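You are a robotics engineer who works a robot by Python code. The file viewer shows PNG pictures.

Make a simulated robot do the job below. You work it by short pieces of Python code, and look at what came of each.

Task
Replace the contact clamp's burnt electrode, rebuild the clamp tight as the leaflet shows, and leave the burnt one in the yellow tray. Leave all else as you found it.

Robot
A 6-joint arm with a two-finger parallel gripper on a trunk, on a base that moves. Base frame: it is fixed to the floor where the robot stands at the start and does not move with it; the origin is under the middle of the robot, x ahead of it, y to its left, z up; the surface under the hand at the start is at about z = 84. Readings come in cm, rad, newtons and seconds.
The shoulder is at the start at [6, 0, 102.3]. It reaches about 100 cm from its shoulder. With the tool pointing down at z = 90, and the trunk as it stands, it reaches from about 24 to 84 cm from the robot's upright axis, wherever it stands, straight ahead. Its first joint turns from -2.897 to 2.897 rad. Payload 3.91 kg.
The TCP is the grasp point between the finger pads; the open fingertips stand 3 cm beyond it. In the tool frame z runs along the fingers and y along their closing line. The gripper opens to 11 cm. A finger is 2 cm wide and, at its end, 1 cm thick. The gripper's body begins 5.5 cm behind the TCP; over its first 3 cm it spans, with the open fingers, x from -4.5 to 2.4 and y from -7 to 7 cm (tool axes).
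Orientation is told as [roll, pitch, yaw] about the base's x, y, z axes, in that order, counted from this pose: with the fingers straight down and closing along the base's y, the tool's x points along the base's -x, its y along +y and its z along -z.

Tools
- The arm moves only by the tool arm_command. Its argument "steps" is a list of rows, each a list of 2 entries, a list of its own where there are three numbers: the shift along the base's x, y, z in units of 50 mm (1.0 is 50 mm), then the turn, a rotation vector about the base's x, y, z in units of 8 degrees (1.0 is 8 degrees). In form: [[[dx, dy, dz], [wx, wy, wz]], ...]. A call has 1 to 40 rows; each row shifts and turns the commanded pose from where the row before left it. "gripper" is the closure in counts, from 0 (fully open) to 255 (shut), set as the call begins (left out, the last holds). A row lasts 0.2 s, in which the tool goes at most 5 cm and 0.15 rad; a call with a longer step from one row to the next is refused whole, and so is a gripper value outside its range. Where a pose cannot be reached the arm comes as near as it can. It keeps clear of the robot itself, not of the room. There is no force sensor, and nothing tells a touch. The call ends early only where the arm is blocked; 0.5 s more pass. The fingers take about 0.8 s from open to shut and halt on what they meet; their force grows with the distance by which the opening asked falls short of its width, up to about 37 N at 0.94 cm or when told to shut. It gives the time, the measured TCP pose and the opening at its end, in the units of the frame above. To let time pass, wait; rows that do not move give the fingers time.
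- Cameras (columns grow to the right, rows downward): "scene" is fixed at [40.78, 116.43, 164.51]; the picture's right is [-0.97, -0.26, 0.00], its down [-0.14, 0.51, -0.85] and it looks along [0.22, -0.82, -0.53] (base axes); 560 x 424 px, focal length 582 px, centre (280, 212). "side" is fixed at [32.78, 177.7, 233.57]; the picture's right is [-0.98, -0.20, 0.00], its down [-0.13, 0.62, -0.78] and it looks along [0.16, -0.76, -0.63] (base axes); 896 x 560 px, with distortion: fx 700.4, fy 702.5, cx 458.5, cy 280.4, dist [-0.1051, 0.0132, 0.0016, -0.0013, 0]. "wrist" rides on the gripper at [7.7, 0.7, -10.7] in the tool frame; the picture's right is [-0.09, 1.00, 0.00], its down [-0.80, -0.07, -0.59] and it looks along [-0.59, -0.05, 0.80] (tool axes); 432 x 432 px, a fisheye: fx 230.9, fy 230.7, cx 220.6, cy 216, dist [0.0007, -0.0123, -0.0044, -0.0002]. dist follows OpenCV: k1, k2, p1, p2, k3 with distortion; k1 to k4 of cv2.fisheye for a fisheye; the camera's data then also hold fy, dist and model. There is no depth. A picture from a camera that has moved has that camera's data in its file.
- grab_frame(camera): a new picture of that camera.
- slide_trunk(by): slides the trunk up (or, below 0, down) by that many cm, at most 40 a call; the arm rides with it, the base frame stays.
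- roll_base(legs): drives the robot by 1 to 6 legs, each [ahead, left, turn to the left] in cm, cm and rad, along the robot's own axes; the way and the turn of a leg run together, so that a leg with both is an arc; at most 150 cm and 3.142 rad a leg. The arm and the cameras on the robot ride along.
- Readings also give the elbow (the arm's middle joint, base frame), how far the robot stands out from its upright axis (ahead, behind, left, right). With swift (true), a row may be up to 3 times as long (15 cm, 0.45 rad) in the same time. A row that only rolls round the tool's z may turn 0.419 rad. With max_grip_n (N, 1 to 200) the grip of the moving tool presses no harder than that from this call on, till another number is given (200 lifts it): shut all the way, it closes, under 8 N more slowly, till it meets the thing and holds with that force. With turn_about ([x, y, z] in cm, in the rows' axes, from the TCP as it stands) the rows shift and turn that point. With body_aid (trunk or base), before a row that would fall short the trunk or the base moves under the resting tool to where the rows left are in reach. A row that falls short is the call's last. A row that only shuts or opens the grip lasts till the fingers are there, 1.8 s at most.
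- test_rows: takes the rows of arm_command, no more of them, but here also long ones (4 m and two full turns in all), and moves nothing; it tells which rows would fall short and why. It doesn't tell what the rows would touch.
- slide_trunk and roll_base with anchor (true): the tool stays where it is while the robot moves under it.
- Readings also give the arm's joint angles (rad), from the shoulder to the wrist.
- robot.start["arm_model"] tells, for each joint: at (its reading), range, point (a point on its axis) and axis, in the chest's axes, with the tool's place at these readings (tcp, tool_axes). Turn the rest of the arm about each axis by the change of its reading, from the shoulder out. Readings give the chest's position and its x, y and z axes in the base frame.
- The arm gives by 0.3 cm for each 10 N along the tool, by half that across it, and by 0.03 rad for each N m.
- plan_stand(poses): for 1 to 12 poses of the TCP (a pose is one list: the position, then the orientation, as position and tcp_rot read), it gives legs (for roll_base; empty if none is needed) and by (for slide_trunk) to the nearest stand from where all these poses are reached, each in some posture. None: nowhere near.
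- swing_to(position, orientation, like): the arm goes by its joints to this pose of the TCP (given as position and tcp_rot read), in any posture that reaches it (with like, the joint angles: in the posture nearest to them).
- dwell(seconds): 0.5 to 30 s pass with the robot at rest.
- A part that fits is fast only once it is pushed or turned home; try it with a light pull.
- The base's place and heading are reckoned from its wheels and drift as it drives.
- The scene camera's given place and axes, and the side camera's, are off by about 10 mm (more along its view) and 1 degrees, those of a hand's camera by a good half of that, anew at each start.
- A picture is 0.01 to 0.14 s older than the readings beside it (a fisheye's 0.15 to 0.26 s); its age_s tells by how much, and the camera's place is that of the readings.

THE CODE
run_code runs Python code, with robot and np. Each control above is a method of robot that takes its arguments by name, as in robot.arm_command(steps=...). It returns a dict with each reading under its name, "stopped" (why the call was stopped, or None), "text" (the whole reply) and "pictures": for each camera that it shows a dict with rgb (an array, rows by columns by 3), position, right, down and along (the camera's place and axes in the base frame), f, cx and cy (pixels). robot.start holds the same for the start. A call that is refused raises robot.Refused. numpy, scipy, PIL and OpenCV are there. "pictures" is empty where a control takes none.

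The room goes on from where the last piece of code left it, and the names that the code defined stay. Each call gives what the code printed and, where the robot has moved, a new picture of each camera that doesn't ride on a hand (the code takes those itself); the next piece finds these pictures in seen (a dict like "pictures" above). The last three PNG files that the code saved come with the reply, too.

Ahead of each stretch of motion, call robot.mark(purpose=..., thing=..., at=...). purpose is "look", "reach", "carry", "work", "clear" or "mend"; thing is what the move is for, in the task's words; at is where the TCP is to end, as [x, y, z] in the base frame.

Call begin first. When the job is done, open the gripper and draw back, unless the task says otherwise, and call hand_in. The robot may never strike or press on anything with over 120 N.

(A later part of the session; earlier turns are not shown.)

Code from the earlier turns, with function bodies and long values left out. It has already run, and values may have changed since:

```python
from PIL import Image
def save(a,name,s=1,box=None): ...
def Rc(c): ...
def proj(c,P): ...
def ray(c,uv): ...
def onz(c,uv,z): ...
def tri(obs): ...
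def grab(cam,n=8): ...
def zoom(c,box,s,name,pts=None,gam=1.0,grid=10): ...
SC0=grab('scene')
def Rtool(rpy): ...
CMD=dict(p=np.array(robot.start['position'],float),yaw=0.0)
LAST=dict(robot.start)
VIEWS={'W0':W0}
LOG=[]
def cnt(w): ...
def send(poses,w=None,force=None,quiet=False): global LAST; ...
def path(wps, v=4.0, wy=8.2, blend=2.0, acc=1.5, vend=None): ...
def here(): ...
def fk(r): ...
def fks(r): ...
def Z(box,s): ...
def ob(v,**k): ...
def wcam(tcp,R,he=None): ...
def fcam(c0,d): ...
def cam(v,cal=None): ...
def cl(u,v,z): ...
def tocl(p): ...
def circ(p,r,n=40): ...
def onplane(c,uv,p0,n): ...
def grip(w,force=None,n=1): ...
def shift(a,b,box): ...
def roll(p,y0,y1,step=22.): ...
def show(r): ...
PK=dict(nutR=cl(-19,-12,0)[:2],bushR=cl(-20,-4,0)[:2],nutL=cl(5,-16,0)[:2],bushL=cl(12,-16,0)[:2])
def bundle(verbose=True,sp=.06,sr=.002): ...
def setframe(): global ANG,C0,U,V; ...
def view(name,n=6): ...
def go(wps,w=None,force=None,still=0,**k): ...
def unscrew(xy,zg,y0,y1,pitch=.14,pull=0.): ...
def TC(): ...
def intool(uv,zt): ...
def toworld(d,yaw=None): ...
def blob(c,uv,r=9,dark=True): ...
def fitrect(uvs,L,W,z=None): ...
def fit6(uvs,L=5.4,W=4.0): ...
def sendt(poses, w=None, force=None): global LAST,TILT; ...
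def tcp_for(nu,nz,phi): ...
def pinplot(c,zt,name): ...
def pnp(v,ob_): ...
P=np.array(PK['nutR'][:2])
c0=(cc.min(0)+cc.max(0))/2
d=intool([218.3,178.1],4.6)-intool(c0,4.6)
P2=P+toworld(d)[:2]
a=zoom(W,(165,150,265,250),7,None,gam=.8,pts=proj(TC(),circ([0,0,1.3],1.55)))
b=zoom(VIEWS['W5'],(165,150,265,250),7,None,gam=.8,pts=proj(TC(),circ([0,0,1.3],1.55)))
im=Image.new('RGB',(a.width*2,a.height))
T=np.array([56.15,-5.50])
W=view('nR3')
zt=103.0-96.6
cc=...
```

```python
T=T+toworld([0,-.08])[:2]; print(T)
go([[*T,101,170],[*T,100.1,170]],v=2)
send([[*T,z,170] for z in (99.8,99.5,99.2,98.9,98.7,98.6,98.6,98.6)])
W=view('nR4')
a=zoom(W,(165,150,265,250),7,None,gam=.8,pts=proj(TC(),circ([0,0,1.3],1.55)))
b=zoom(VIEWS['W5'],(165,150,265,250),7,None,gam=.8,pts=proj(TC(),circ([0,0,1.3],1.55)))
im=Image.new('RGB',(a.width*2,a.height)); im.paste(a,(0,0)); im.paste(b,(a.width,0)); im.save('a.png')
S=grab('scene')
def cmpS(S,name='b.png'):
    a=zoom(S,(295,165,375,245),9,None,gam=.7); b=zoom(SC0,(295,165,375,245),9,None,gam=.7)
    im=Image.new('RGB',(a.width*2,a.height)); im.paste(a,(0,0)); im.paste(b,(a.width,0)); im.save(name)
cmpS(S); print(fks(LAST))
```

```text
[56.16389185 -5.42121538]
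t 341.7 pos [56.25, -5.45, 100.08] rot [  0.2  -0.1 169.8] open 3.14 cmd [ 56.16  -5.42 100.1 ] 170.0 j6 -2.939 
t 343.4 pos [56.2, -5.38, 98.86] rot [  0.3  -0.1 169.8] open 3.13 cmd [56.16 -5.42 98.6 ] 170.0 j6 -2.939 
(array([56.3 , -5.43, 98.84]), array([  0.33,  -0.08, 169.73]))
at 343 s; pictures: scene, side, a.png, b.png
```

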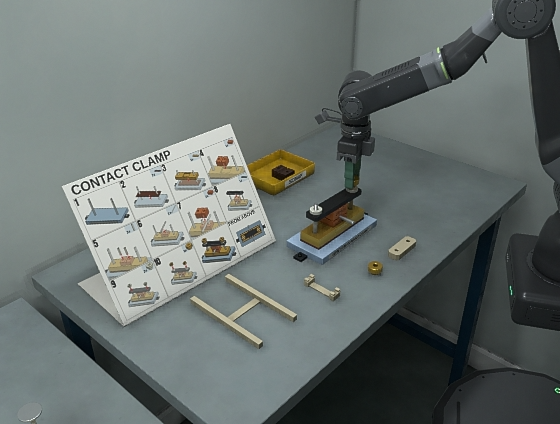

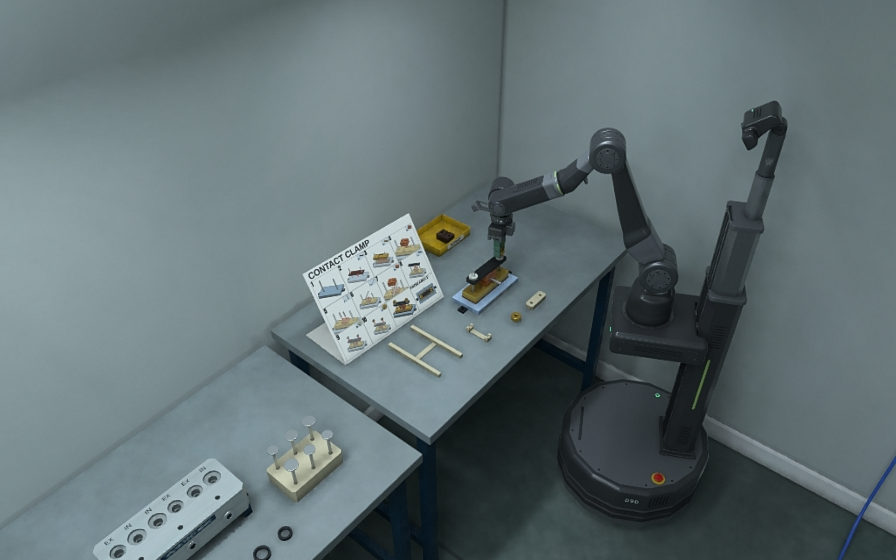

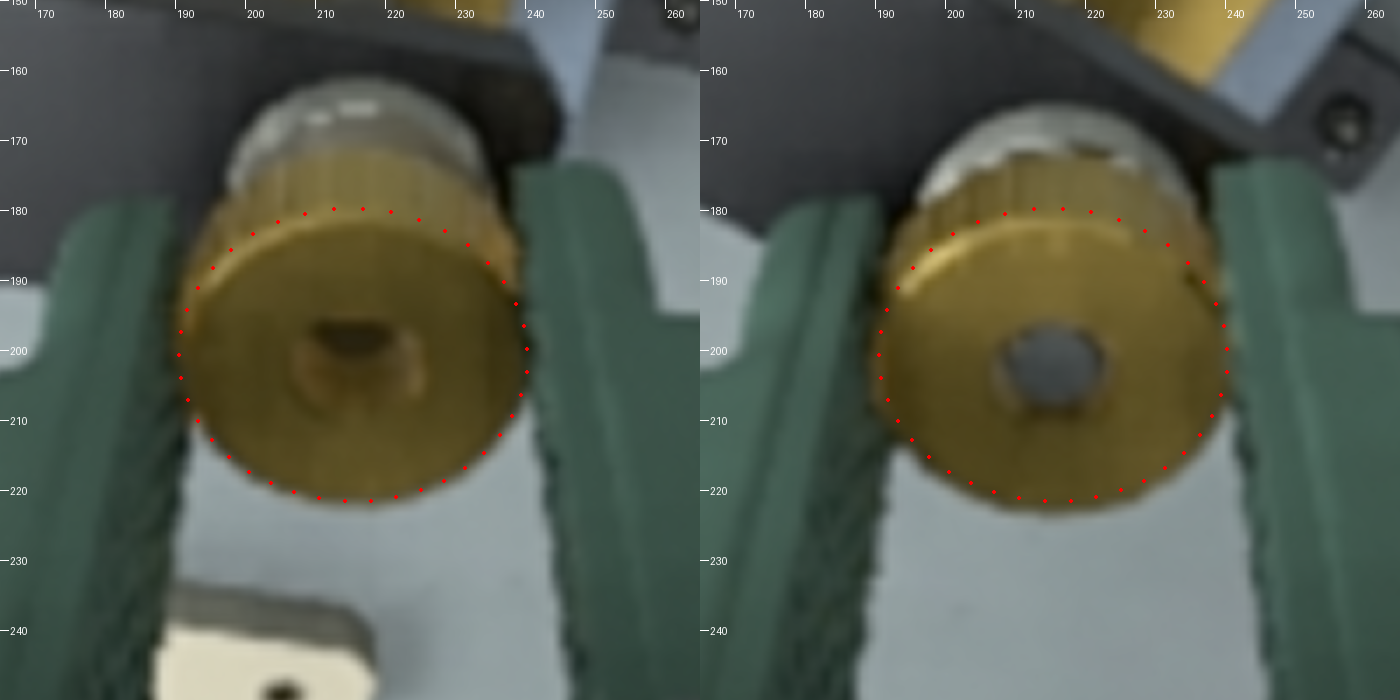

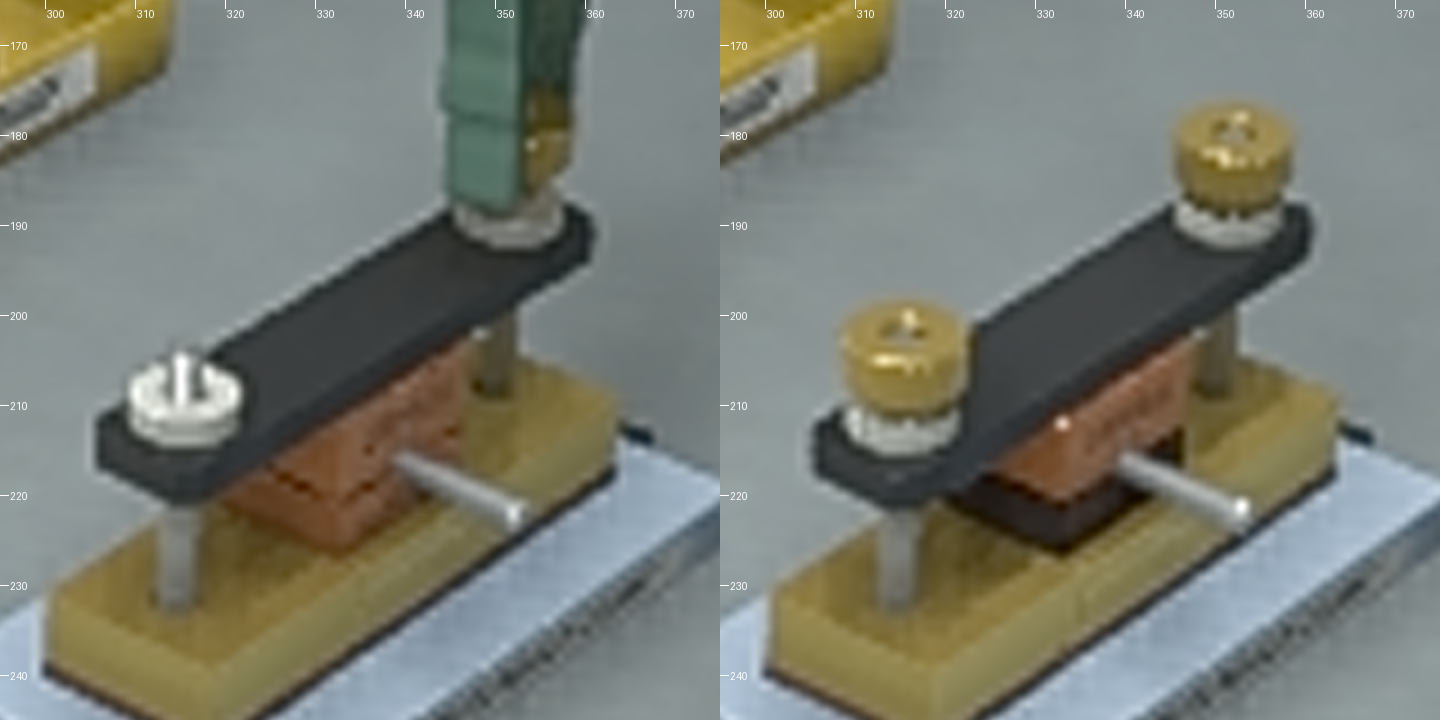

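```python
robot.mark(purpose='work',thing='brass knurled nut',at=[*T,98.0])
T=np.array([56.15,-5.47])
send([[*T,98.5,170]]+roll([*T,98.5],170,-169)+[[*T,98.5,-169]]*2)
W=view('nR5')
def cmpW(W,ref,name='a.png'):
    a=zoom(W,(165,150,265,250),7,None,gam=.8,pts=proj(TC(),circ([0,0,1.3],1.55)))
    b=zoom(VIEWS[ref],(165,150,265,250),7,None,gam=.8,pts=proj(TC(),circ([0,0,1.3],1.55)))
    im=Image.new('RGB',(a.width*2,a.height)); im.paste(a,(0,0)); im.paste(b,(a.width,0)); im.save(name)
cmpW(W,'W5'); print(fks(LAST))
```

```text
t 347.5 pos [56.25, -5.49, 98.69] rot [  -0.3    0.1 -169. ] open 3.13 cmd [56.15 -5.47 98.5 ] -169.0 j6 2.964 
(array([56.3 , -5.42, 98.78]), array([  -0.15,    0.22, -168.98]))
at 348 s; pictures: scene, side, a.png
```

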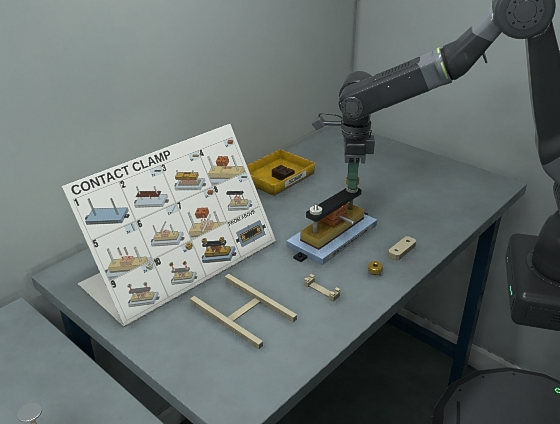

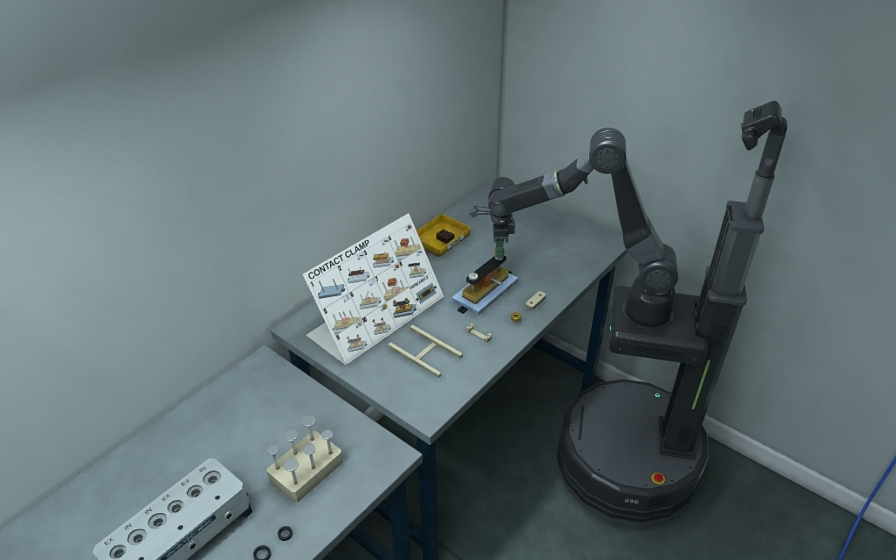

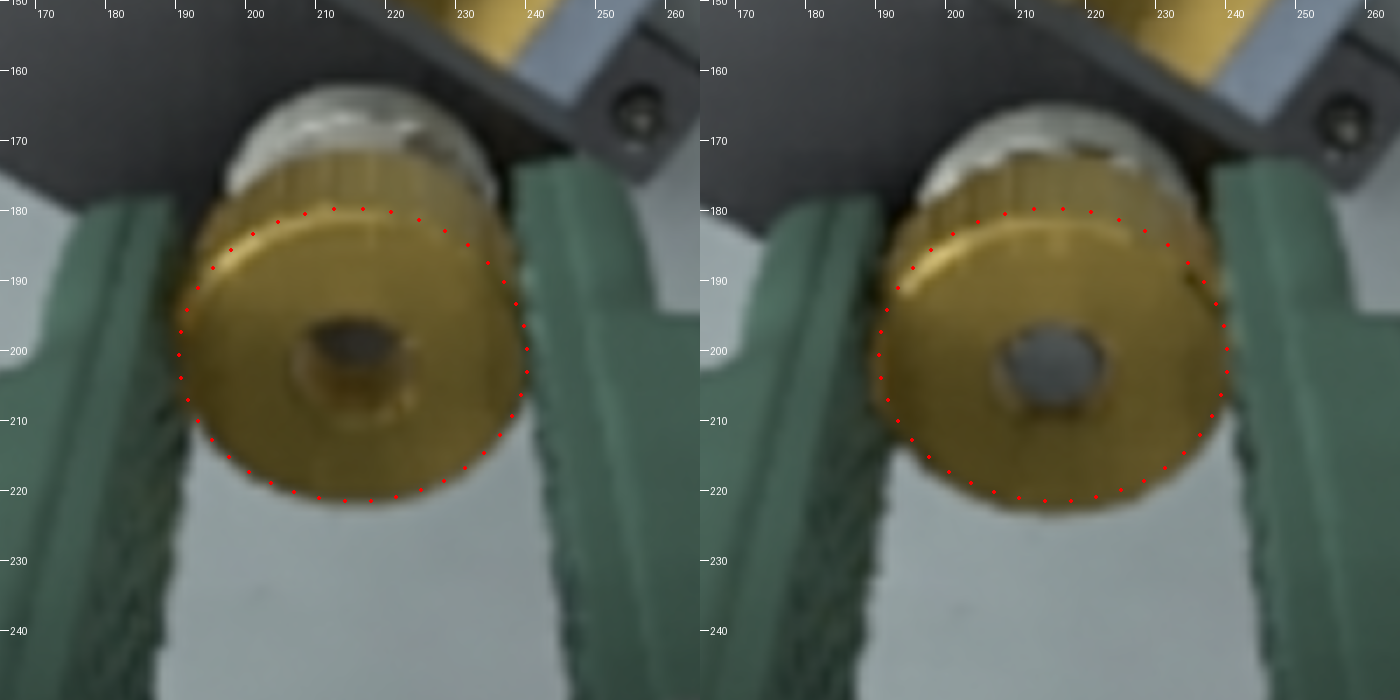

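```python
def screw(xy,zg,y0,y1,pitch=.14,step=22.,still=0):
    send([here()],4.2,quiet=True)
    pre=[[*xy,zg,CMD['yaw']]] if abs(CMD['p'][2]-zg)>.02 else []
    send(pre+roll([*xy,zg],CMD['yaw'],y0),quiet=True)
    send([here()],0,quiet=True)
    return send([[*xy,zg-pitch,y0]]+roll([*xy,zg-pitch],y0,y1,step)+[[*xy,zg-pitch,y1]]*still)
ims=[]
for i,zg in enumerate([98.5,98.36,98.22]):
    screw(T,zg,170,-169,still=2 if i==2 else 0)
    print(fks(LAST))
W=view('nR6'); cmpW(W,'W5')
S=grab('scene'); cmpS(S)
```

```text
t 357.1 pos [56.28, -5.47, 98.34] rot [  -0.2    0.  -169. ] open 3.09 cmd [56.15 -5.47 98.36] -169.0 j6 2.965 
(array([56.26, -5.45, 98.47]), array([  -0.07,    0.08, -168.98]))
t 366.7 pos [56.27, -5.4, 98.24] rot [  -0.1    0.2 -169. ] open 3.07 cmd [56.15 -5.47 98.22] -169.0 j6 2.965 
(array([56.23, -5.37, 98.27]), array([  -0.05,    0.18, -168.87]))
t 376.1 pos [56.21, -5.48, 98.05] rot [  -0.2   -0.3 -169.5] open 3.07 cmd [56.15 -5.47 98.08] -169.0 j6 2.974 
(array([56.26, -5.34, 98.09]), array([  -0.21,   -0.16, -169.44]))
at 376 s; pictures: scene, side, a.png, b.png
```

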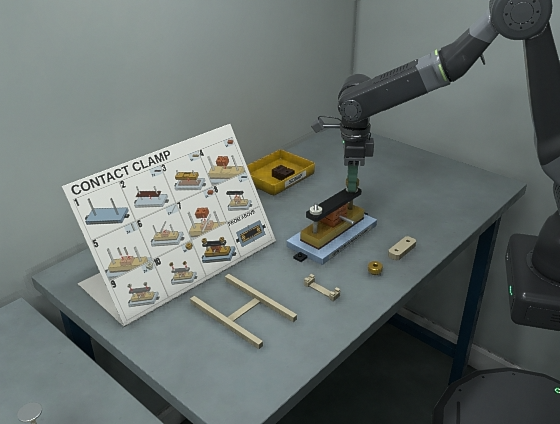

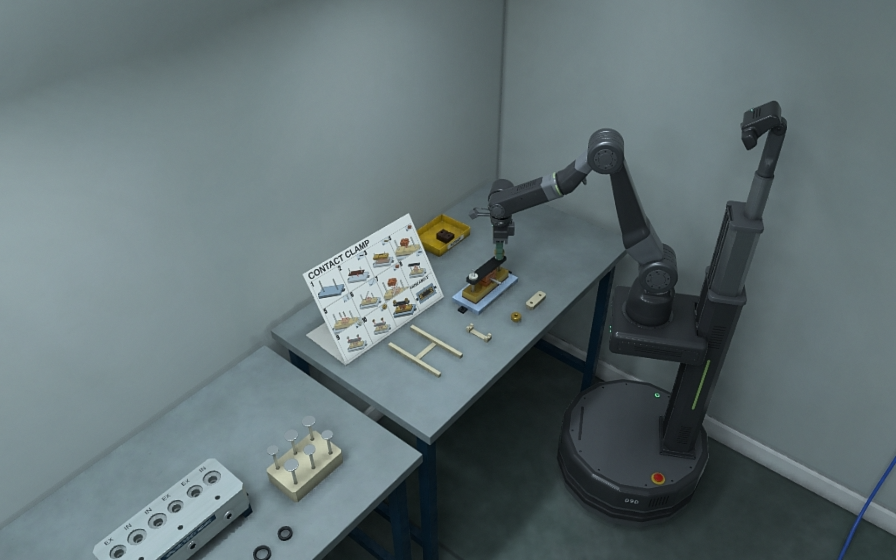

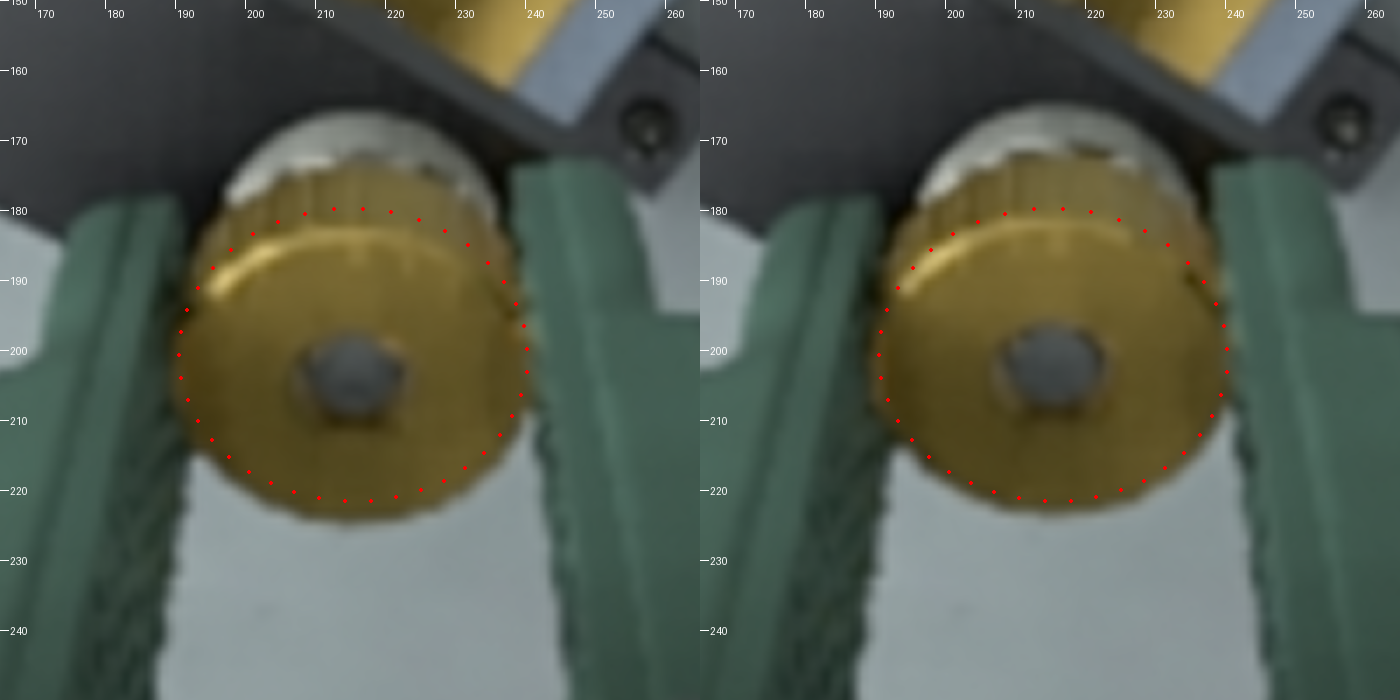

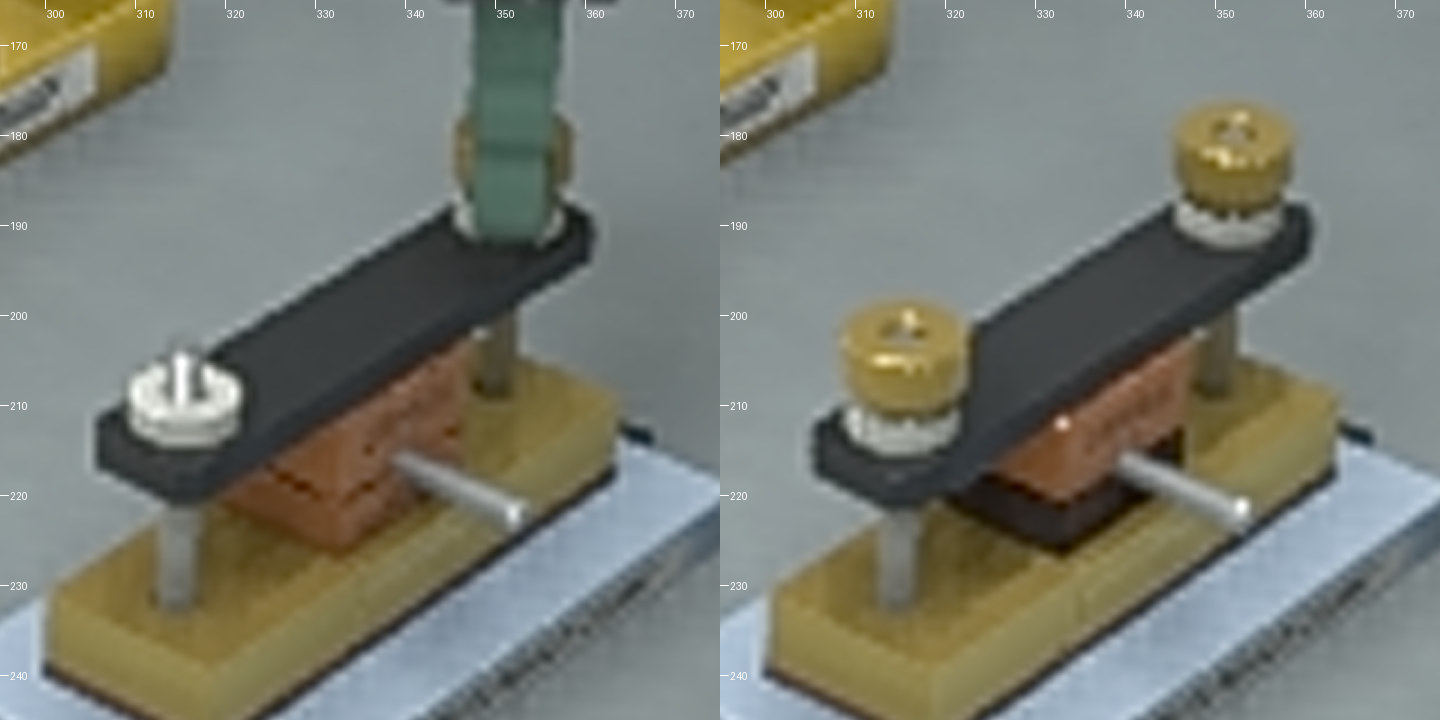

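```python
robot.mark(purpose='clear',thing='brass knurled nut',at=[*T,102])
grip(5.0)
TR=T.copy()
P=np.array(PK['nutL'][:2])
robot.mark(purpose='reach',thing='brass knurled nut',at=[*P,87.2])
go([[*T,102.5,-150],[*P,101,-20],[*P,90.5,20]],w=5.0,still=3)
W=view('nL1')
S=grab('scene'); cmpS(S)
zoom(W,(150,110,290,250),6,'a.png',gam=.8,pts=proj(TC(),circ([0,0,90.5-85.9],1.55)))
```

```text
t 376.9 pos [56.28, -5.59, 98.18] rot [  -0.1   -0.3 -169.4] open 4.99 cmd [56.15 -5.47 98.08] -169.0 j6 2.974 
t 382.8 pos [47.62, 12.43, 90.47] rot [ 0.   0.2 19.8] open 4.99 cmd [47.52 12.51 90.5 ] 20.0 j6 0.093
at 383 s; pictures: scene, side, b.png, a.png
```

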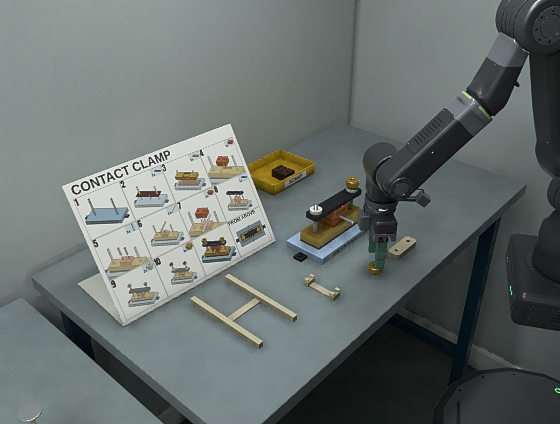

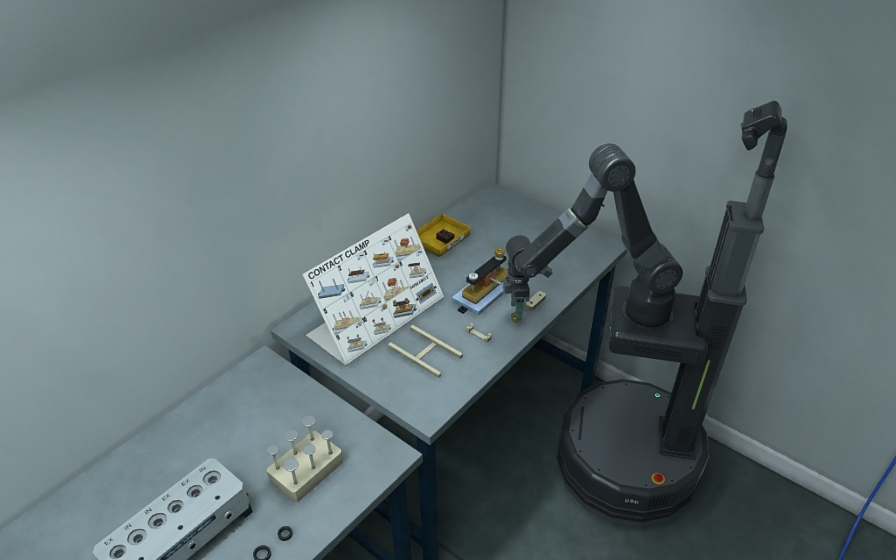

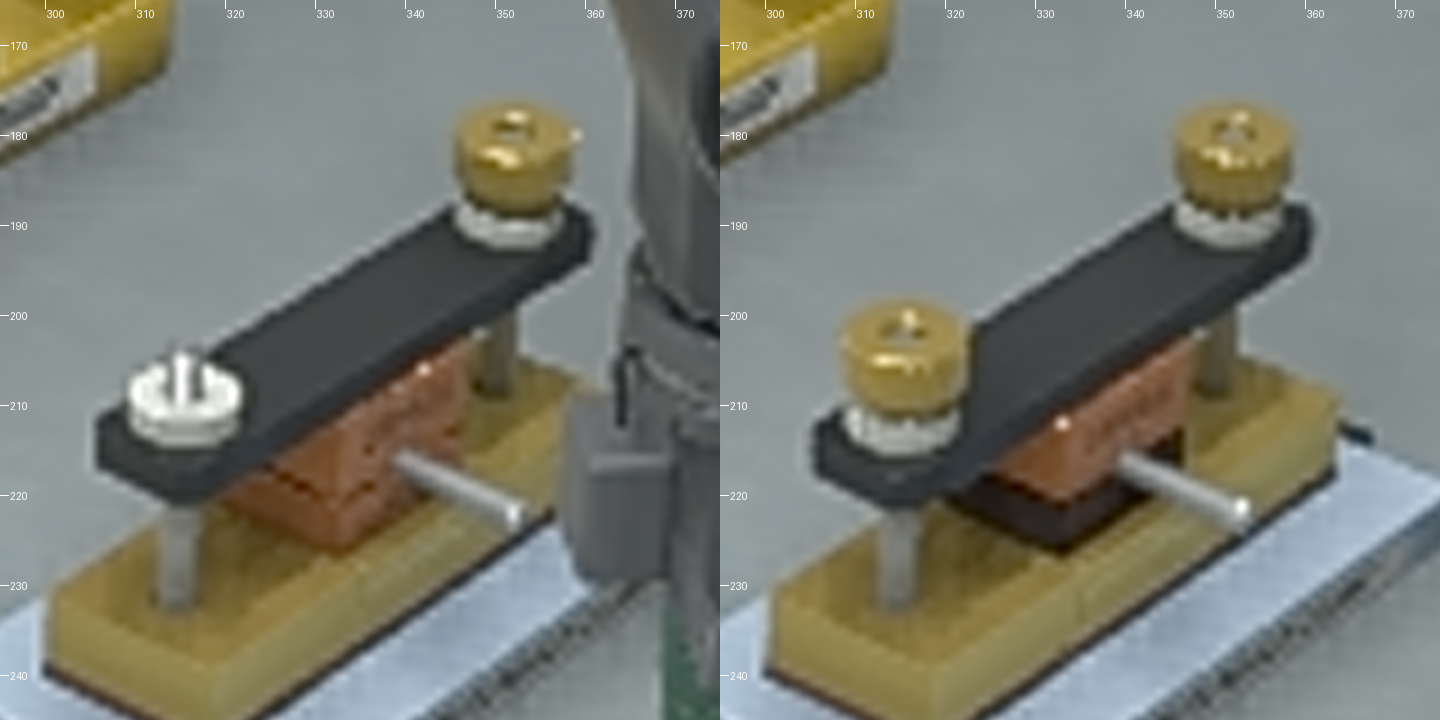

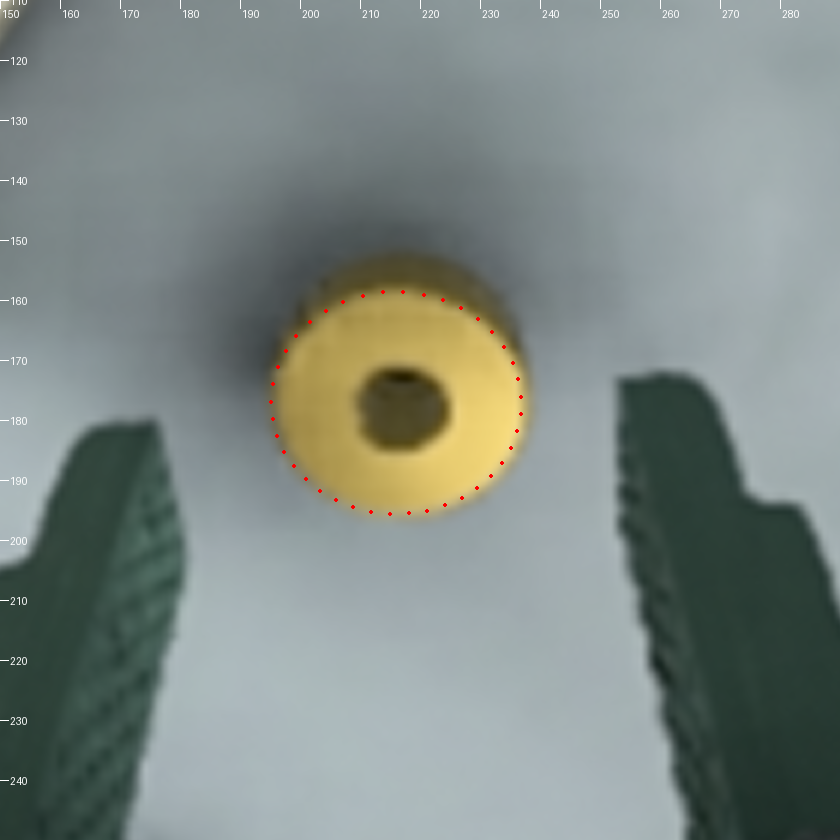

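```python
d=intool([217.0,177.1],4.6)-intool(c0,4.6); print(d,toworld(d))
P2=P+toworld(d)[:2]
go([[*P2,89,20],[*P2,87.2,20]],v=2)
grip(0)
assert 2.9<LAST['opening']<3.3
T=np.array([62.48,6.95])
robot.mark(purpose='carry',thing='brass knurled nut',at=[*T,98.7])
go([[*P2,95,50],[57,9,105,150],[*T,105,182],[*T,103.0,182]],still=3)
W=view('nL3')
zt=103.0-96.6
zoom(W,(175,140,255,230),11,'a.png',gam=.9,pts=np.r_[proj(TC(),circ([0,0,zt],.45)),proj(TC(),circ([0,0,1.3],1.55))]); print(fks(LAST))
```

```text
[-0.00426158  0.07119705  0.        ] [-0.02034625  0.06836089  0.        ]
t 383.9 pos [47.52, 12.43, 87.2] rot [ 0.   0.3 19.8] open 4.99 cmd [47.5  12.58 87.2 ] 20.0 j6 0.093 
t 384.8 pos [47.65, 12.42, 87.22] rot [ 0.  -0.1 19.8] open 3.06 cmd [47.5  12.58 87.2 ] 20.0 j6 0.093 
t 390.1 pos [62.61, 6.87, 103.01] rot [   0.1   -0.1 -178.4] open 3.06 cmd [ 62.48   6.95 103.  ] 182.0 j6 -2.934 
(array([ 62.42,   7.01, 103.05]), array([   0.18,   -0.06, -178.33]))
at 390 s; pictures: scene, side, a.png
```

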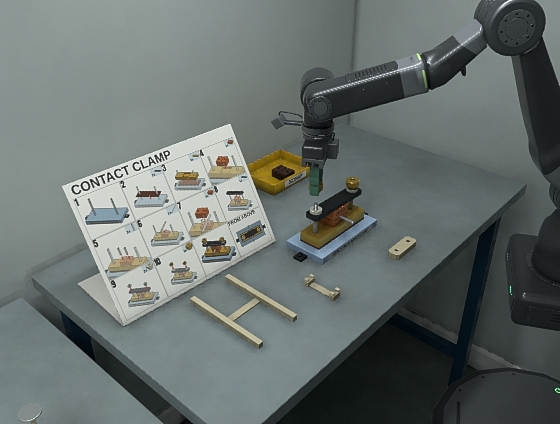

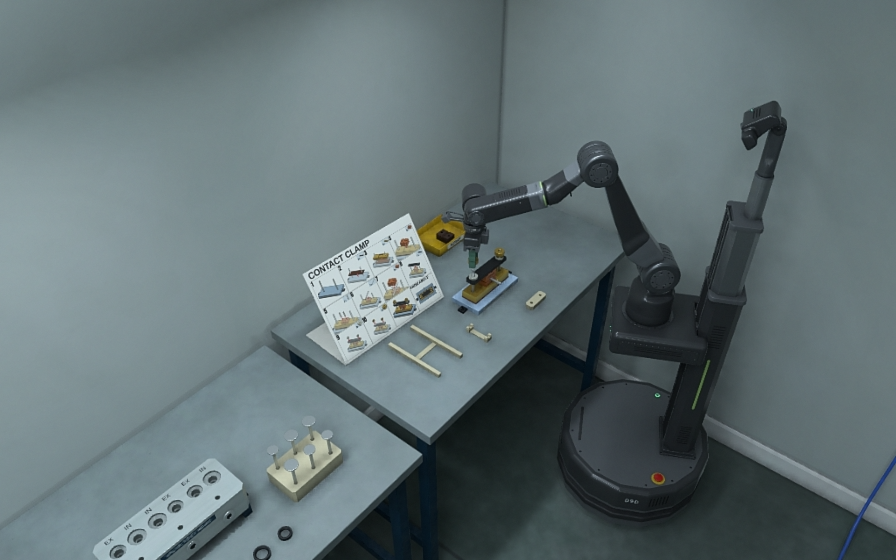

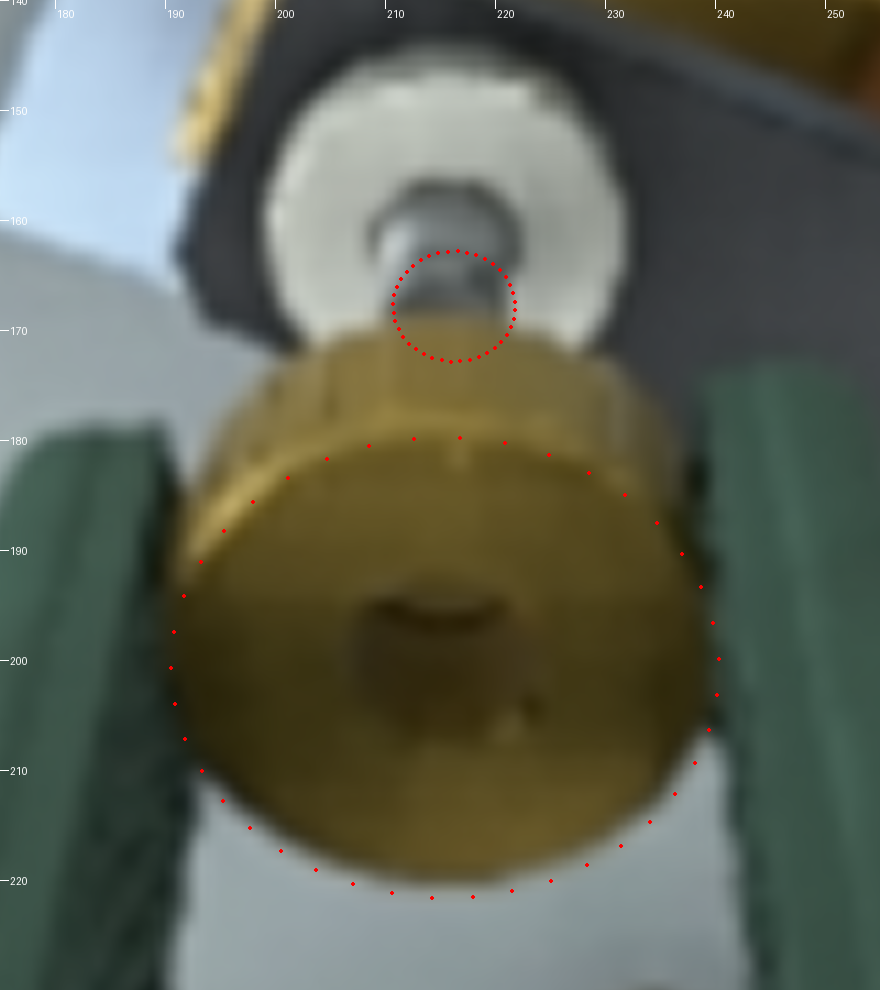

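```python
A,B=VIEWS['nR3'],VIEWS['nL3']
a=zoom(A,(185,138,245,228),10,None,gam=.9); b=zoom(B,(185,138,245,228),10,None,gam=.9)
im=Image.new('RGB',(a.width*2,a.height)); im.paste(a,(0,0)); im.paste(b,(a.width,0)); im.save('a.png')
print(intool([215.3,200.3],1.25),intool([215.3,200.3],1.15),intool([215.3,168.8],6.4),intool([215.6,161.6],8.05))
```

```text
[0.15053398 0.00755457 1.25      ] [0.21363768 0.01567393 1.15      ] [-0.07136455 -0.08850694  6.4       ] [-0.12720796 -0.09206148  8.05      ]
at 390 s; pictures: a.png
```

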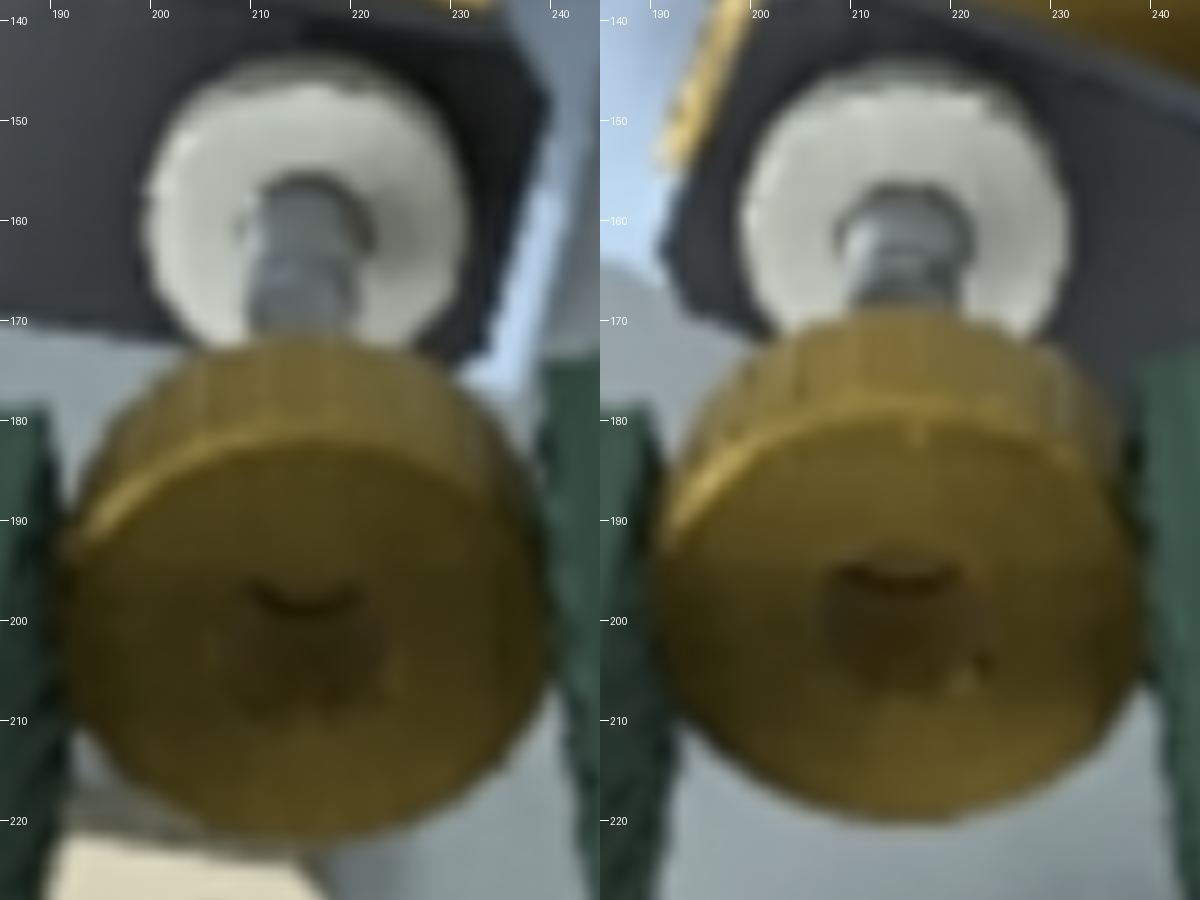

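```python
T=T+toworld([-.19,-.08])[:2]; print(T)
go([[*T,101,182],[*T,100.1,182]],v=2)
send([[*T,z,182] for z in (99.8,99.5,99.2,98.9,98.7,98.55,98.55,98.55)])
W=view('nL4'); cmpW(W,'nR4')
S=grab('scene'); cmpS(S); print(fks(LAST))
ecc=toworld([.17,0]); print(ecc)
try:
    print(robot.test_rows(steps=[[[0,0,0],[0,0,-22/8]]]*3,turn_about=[float(ecc[0]),float(ecc[1]),0.])['text'])
except Exception as e: print(e)
```

```text
[62.28732378  7.02332036]
t 391.2 pos [62.33, 6.94, 99.99] rot [   0.1   -0.1 -178.4] open 3.06 cmd [ 62.29   7.02 100.1 ] 182.0 j6 -2.932 
t 392.9 pos [62.45, 6.95, 98.79] rot [   0.2    0.  -178.4] open 3.05 cmd [62.29  7.02 98.55] 182.0 j6 -2.93 
(array([62.41,  7.08, 98.9 ]), array([   0.21,    0.06, -178.36]))
[0.16989644 0.00593291 0.        ]
every row is in reach
at 393 s; pictures: scene, side, a.png, b.png
```

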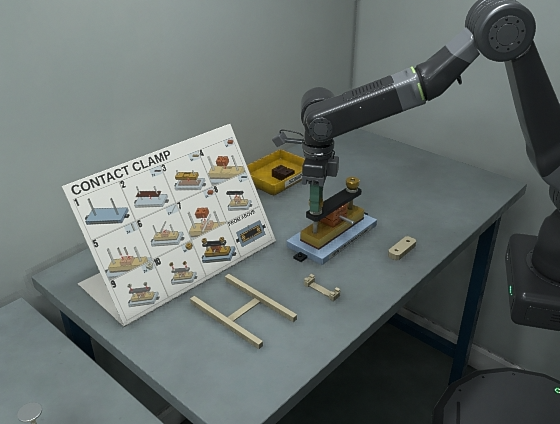

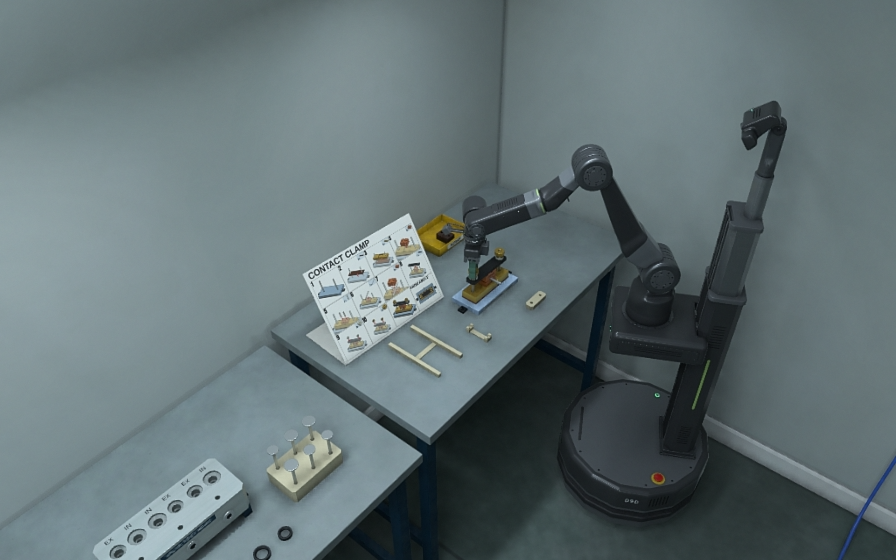

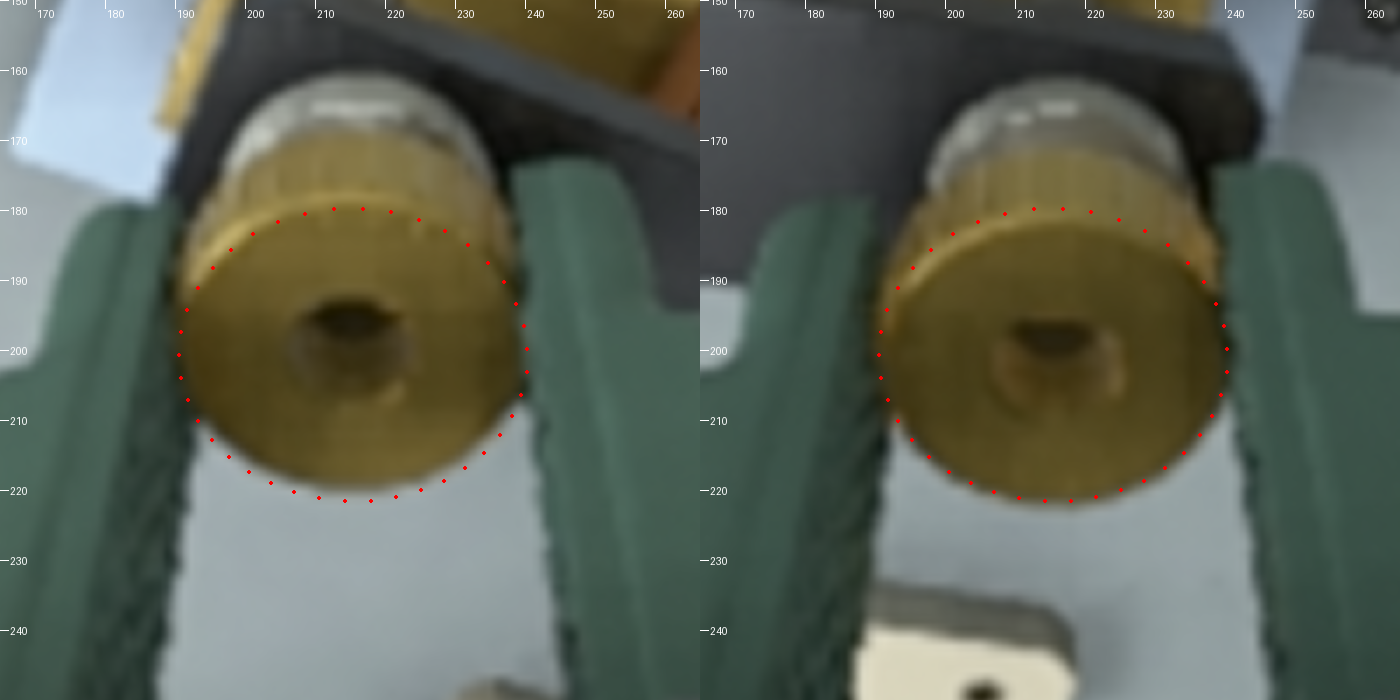

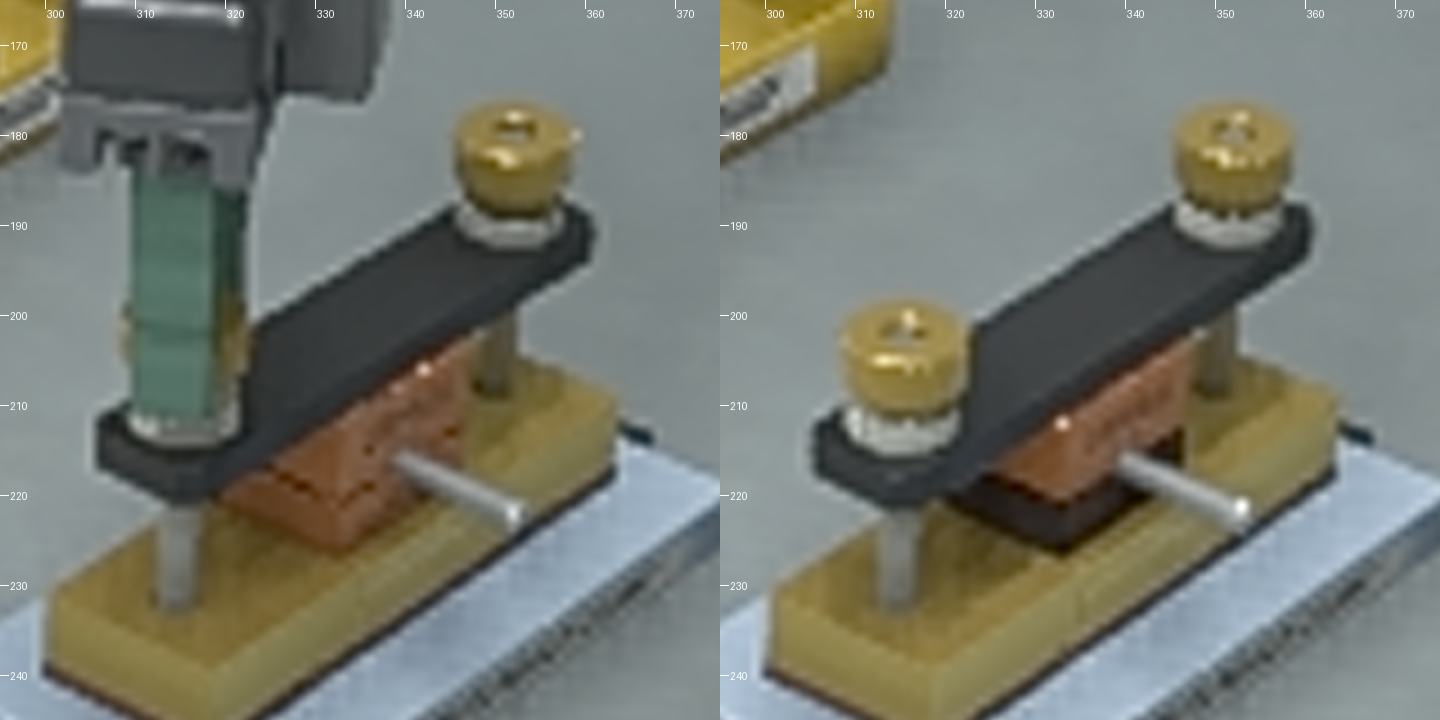

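```python
TL=np.array([62.47,6.98])
robot.mark(purpose='work',thing='brass knurled nut',at=[*TL,98.0])
ps=roll([*T,98.55],182,-155); ys=np.diff([182]+[p[3] for p in ps])
rows=[[[0.,0.,0.],[0.,0.,float(y/8)]] for y in ys]
try:
    LAST=robot.arm_command(steps=rows,turn_about=[float(ecc[0]),float(ecc[1]),0.])
    print(LAST['stopped'])
    CMD['yaw']=-155.; CMD['p'][:2]=T+ecc[:2]-toworld([.17,0],-155.)[:2]; show(LAST)
except robot.Refused as e:
    print('refused',e)
    send([[*TL,98.5,182]]+roll([*TL,98.5],182,-155))
W=view('nL5'); cmpW(W,'nR5'); print(fks(LAST))
```

```text
None
t 396.7 pos [62.45, 6.97, 98.64] rot [   0.2    0.1 -154.9] open 3.05 cmd [62.3   6.96 98.55] -155.0 j6 2.941 
(array([62.45,  6.99, 98.7 ]), array([   0.2 ,    0.06, -154.88]))
at 397 s; pictures: scene, side, a.png
```

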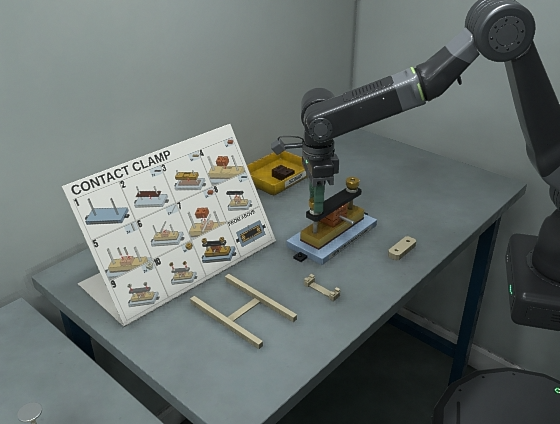

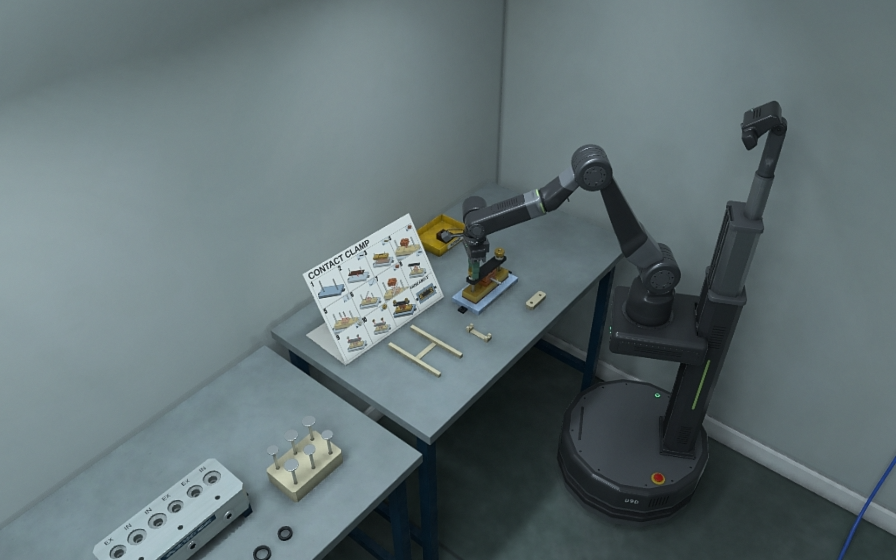

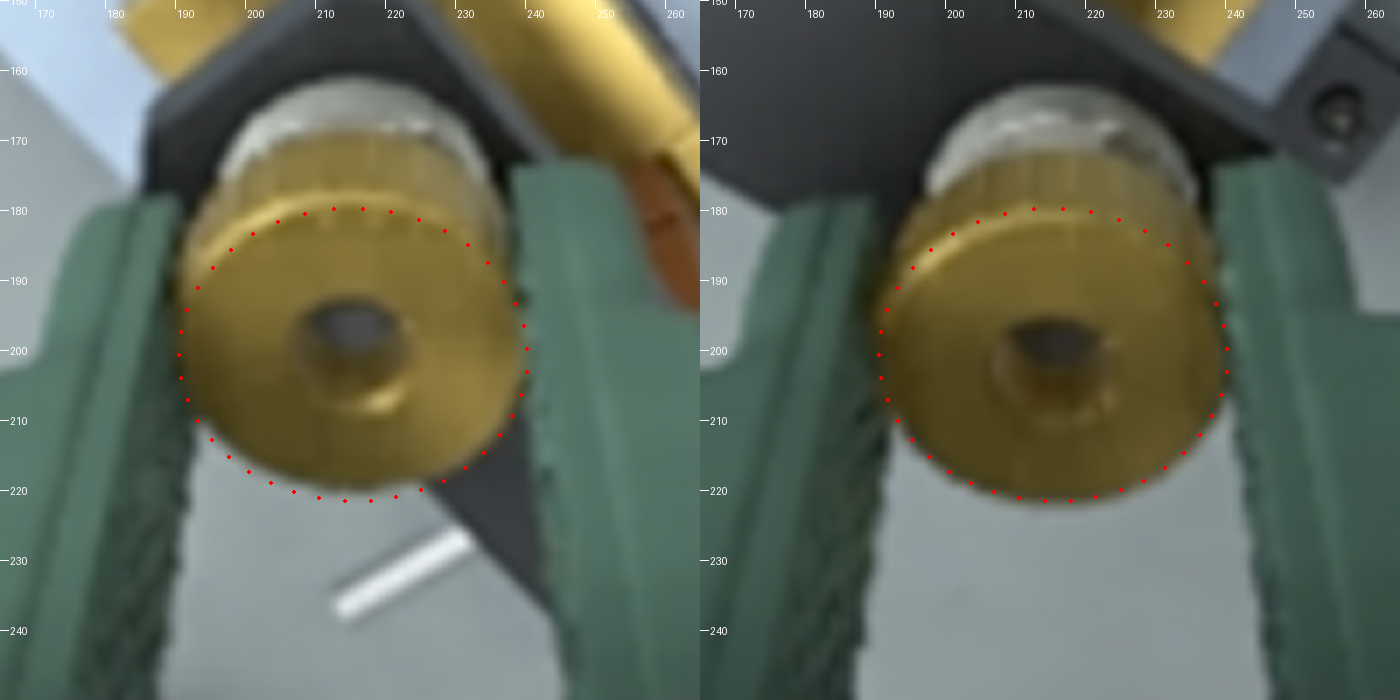

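```python
for i,zg in enumerate([98.5,98.36,98.22]):
    screw(TL,zg,182,-155,still=2 if i==2 else 0)
    print(fks(LAST))
W=view('nL6'); cmpW(W,'B2')
S=grab('scene'); cmpS(S)
```

```text
t 406.3 pos [62.61, 6.93, 98.41] rot [  -0.1    0.1 -155. ] open 3.05 cmd [62.47  6.98 98.36] -155.0 j6 2.941 
(array([62.53,  7.03, 98.53]), array([  -0.  ,    0.14, -155.02]))
t 415.9 pos [62.64, 6.98, 98.07] rot [  -0.2    0.1 -155.5] open 3.11 cmd [62.47  6.98 98.22] -155.0 j6 2.948 
(array([62.67,  7.15, 98.26]), array([  -0.17,    0.15, -155.5 ]))
t 425.8 pos [62.64, 6.9, 98.12] rot [  -0.1    0.1 -155. ] open 3.12 cmd [62.47  6.98 98.08] -155.0 j6 2.939 
(array([62.66,  7.06, 98.32]), array([  -0.01,    0.08, -154.92]))
at 426 s; pictures: scene, side, a.png, b.png
```

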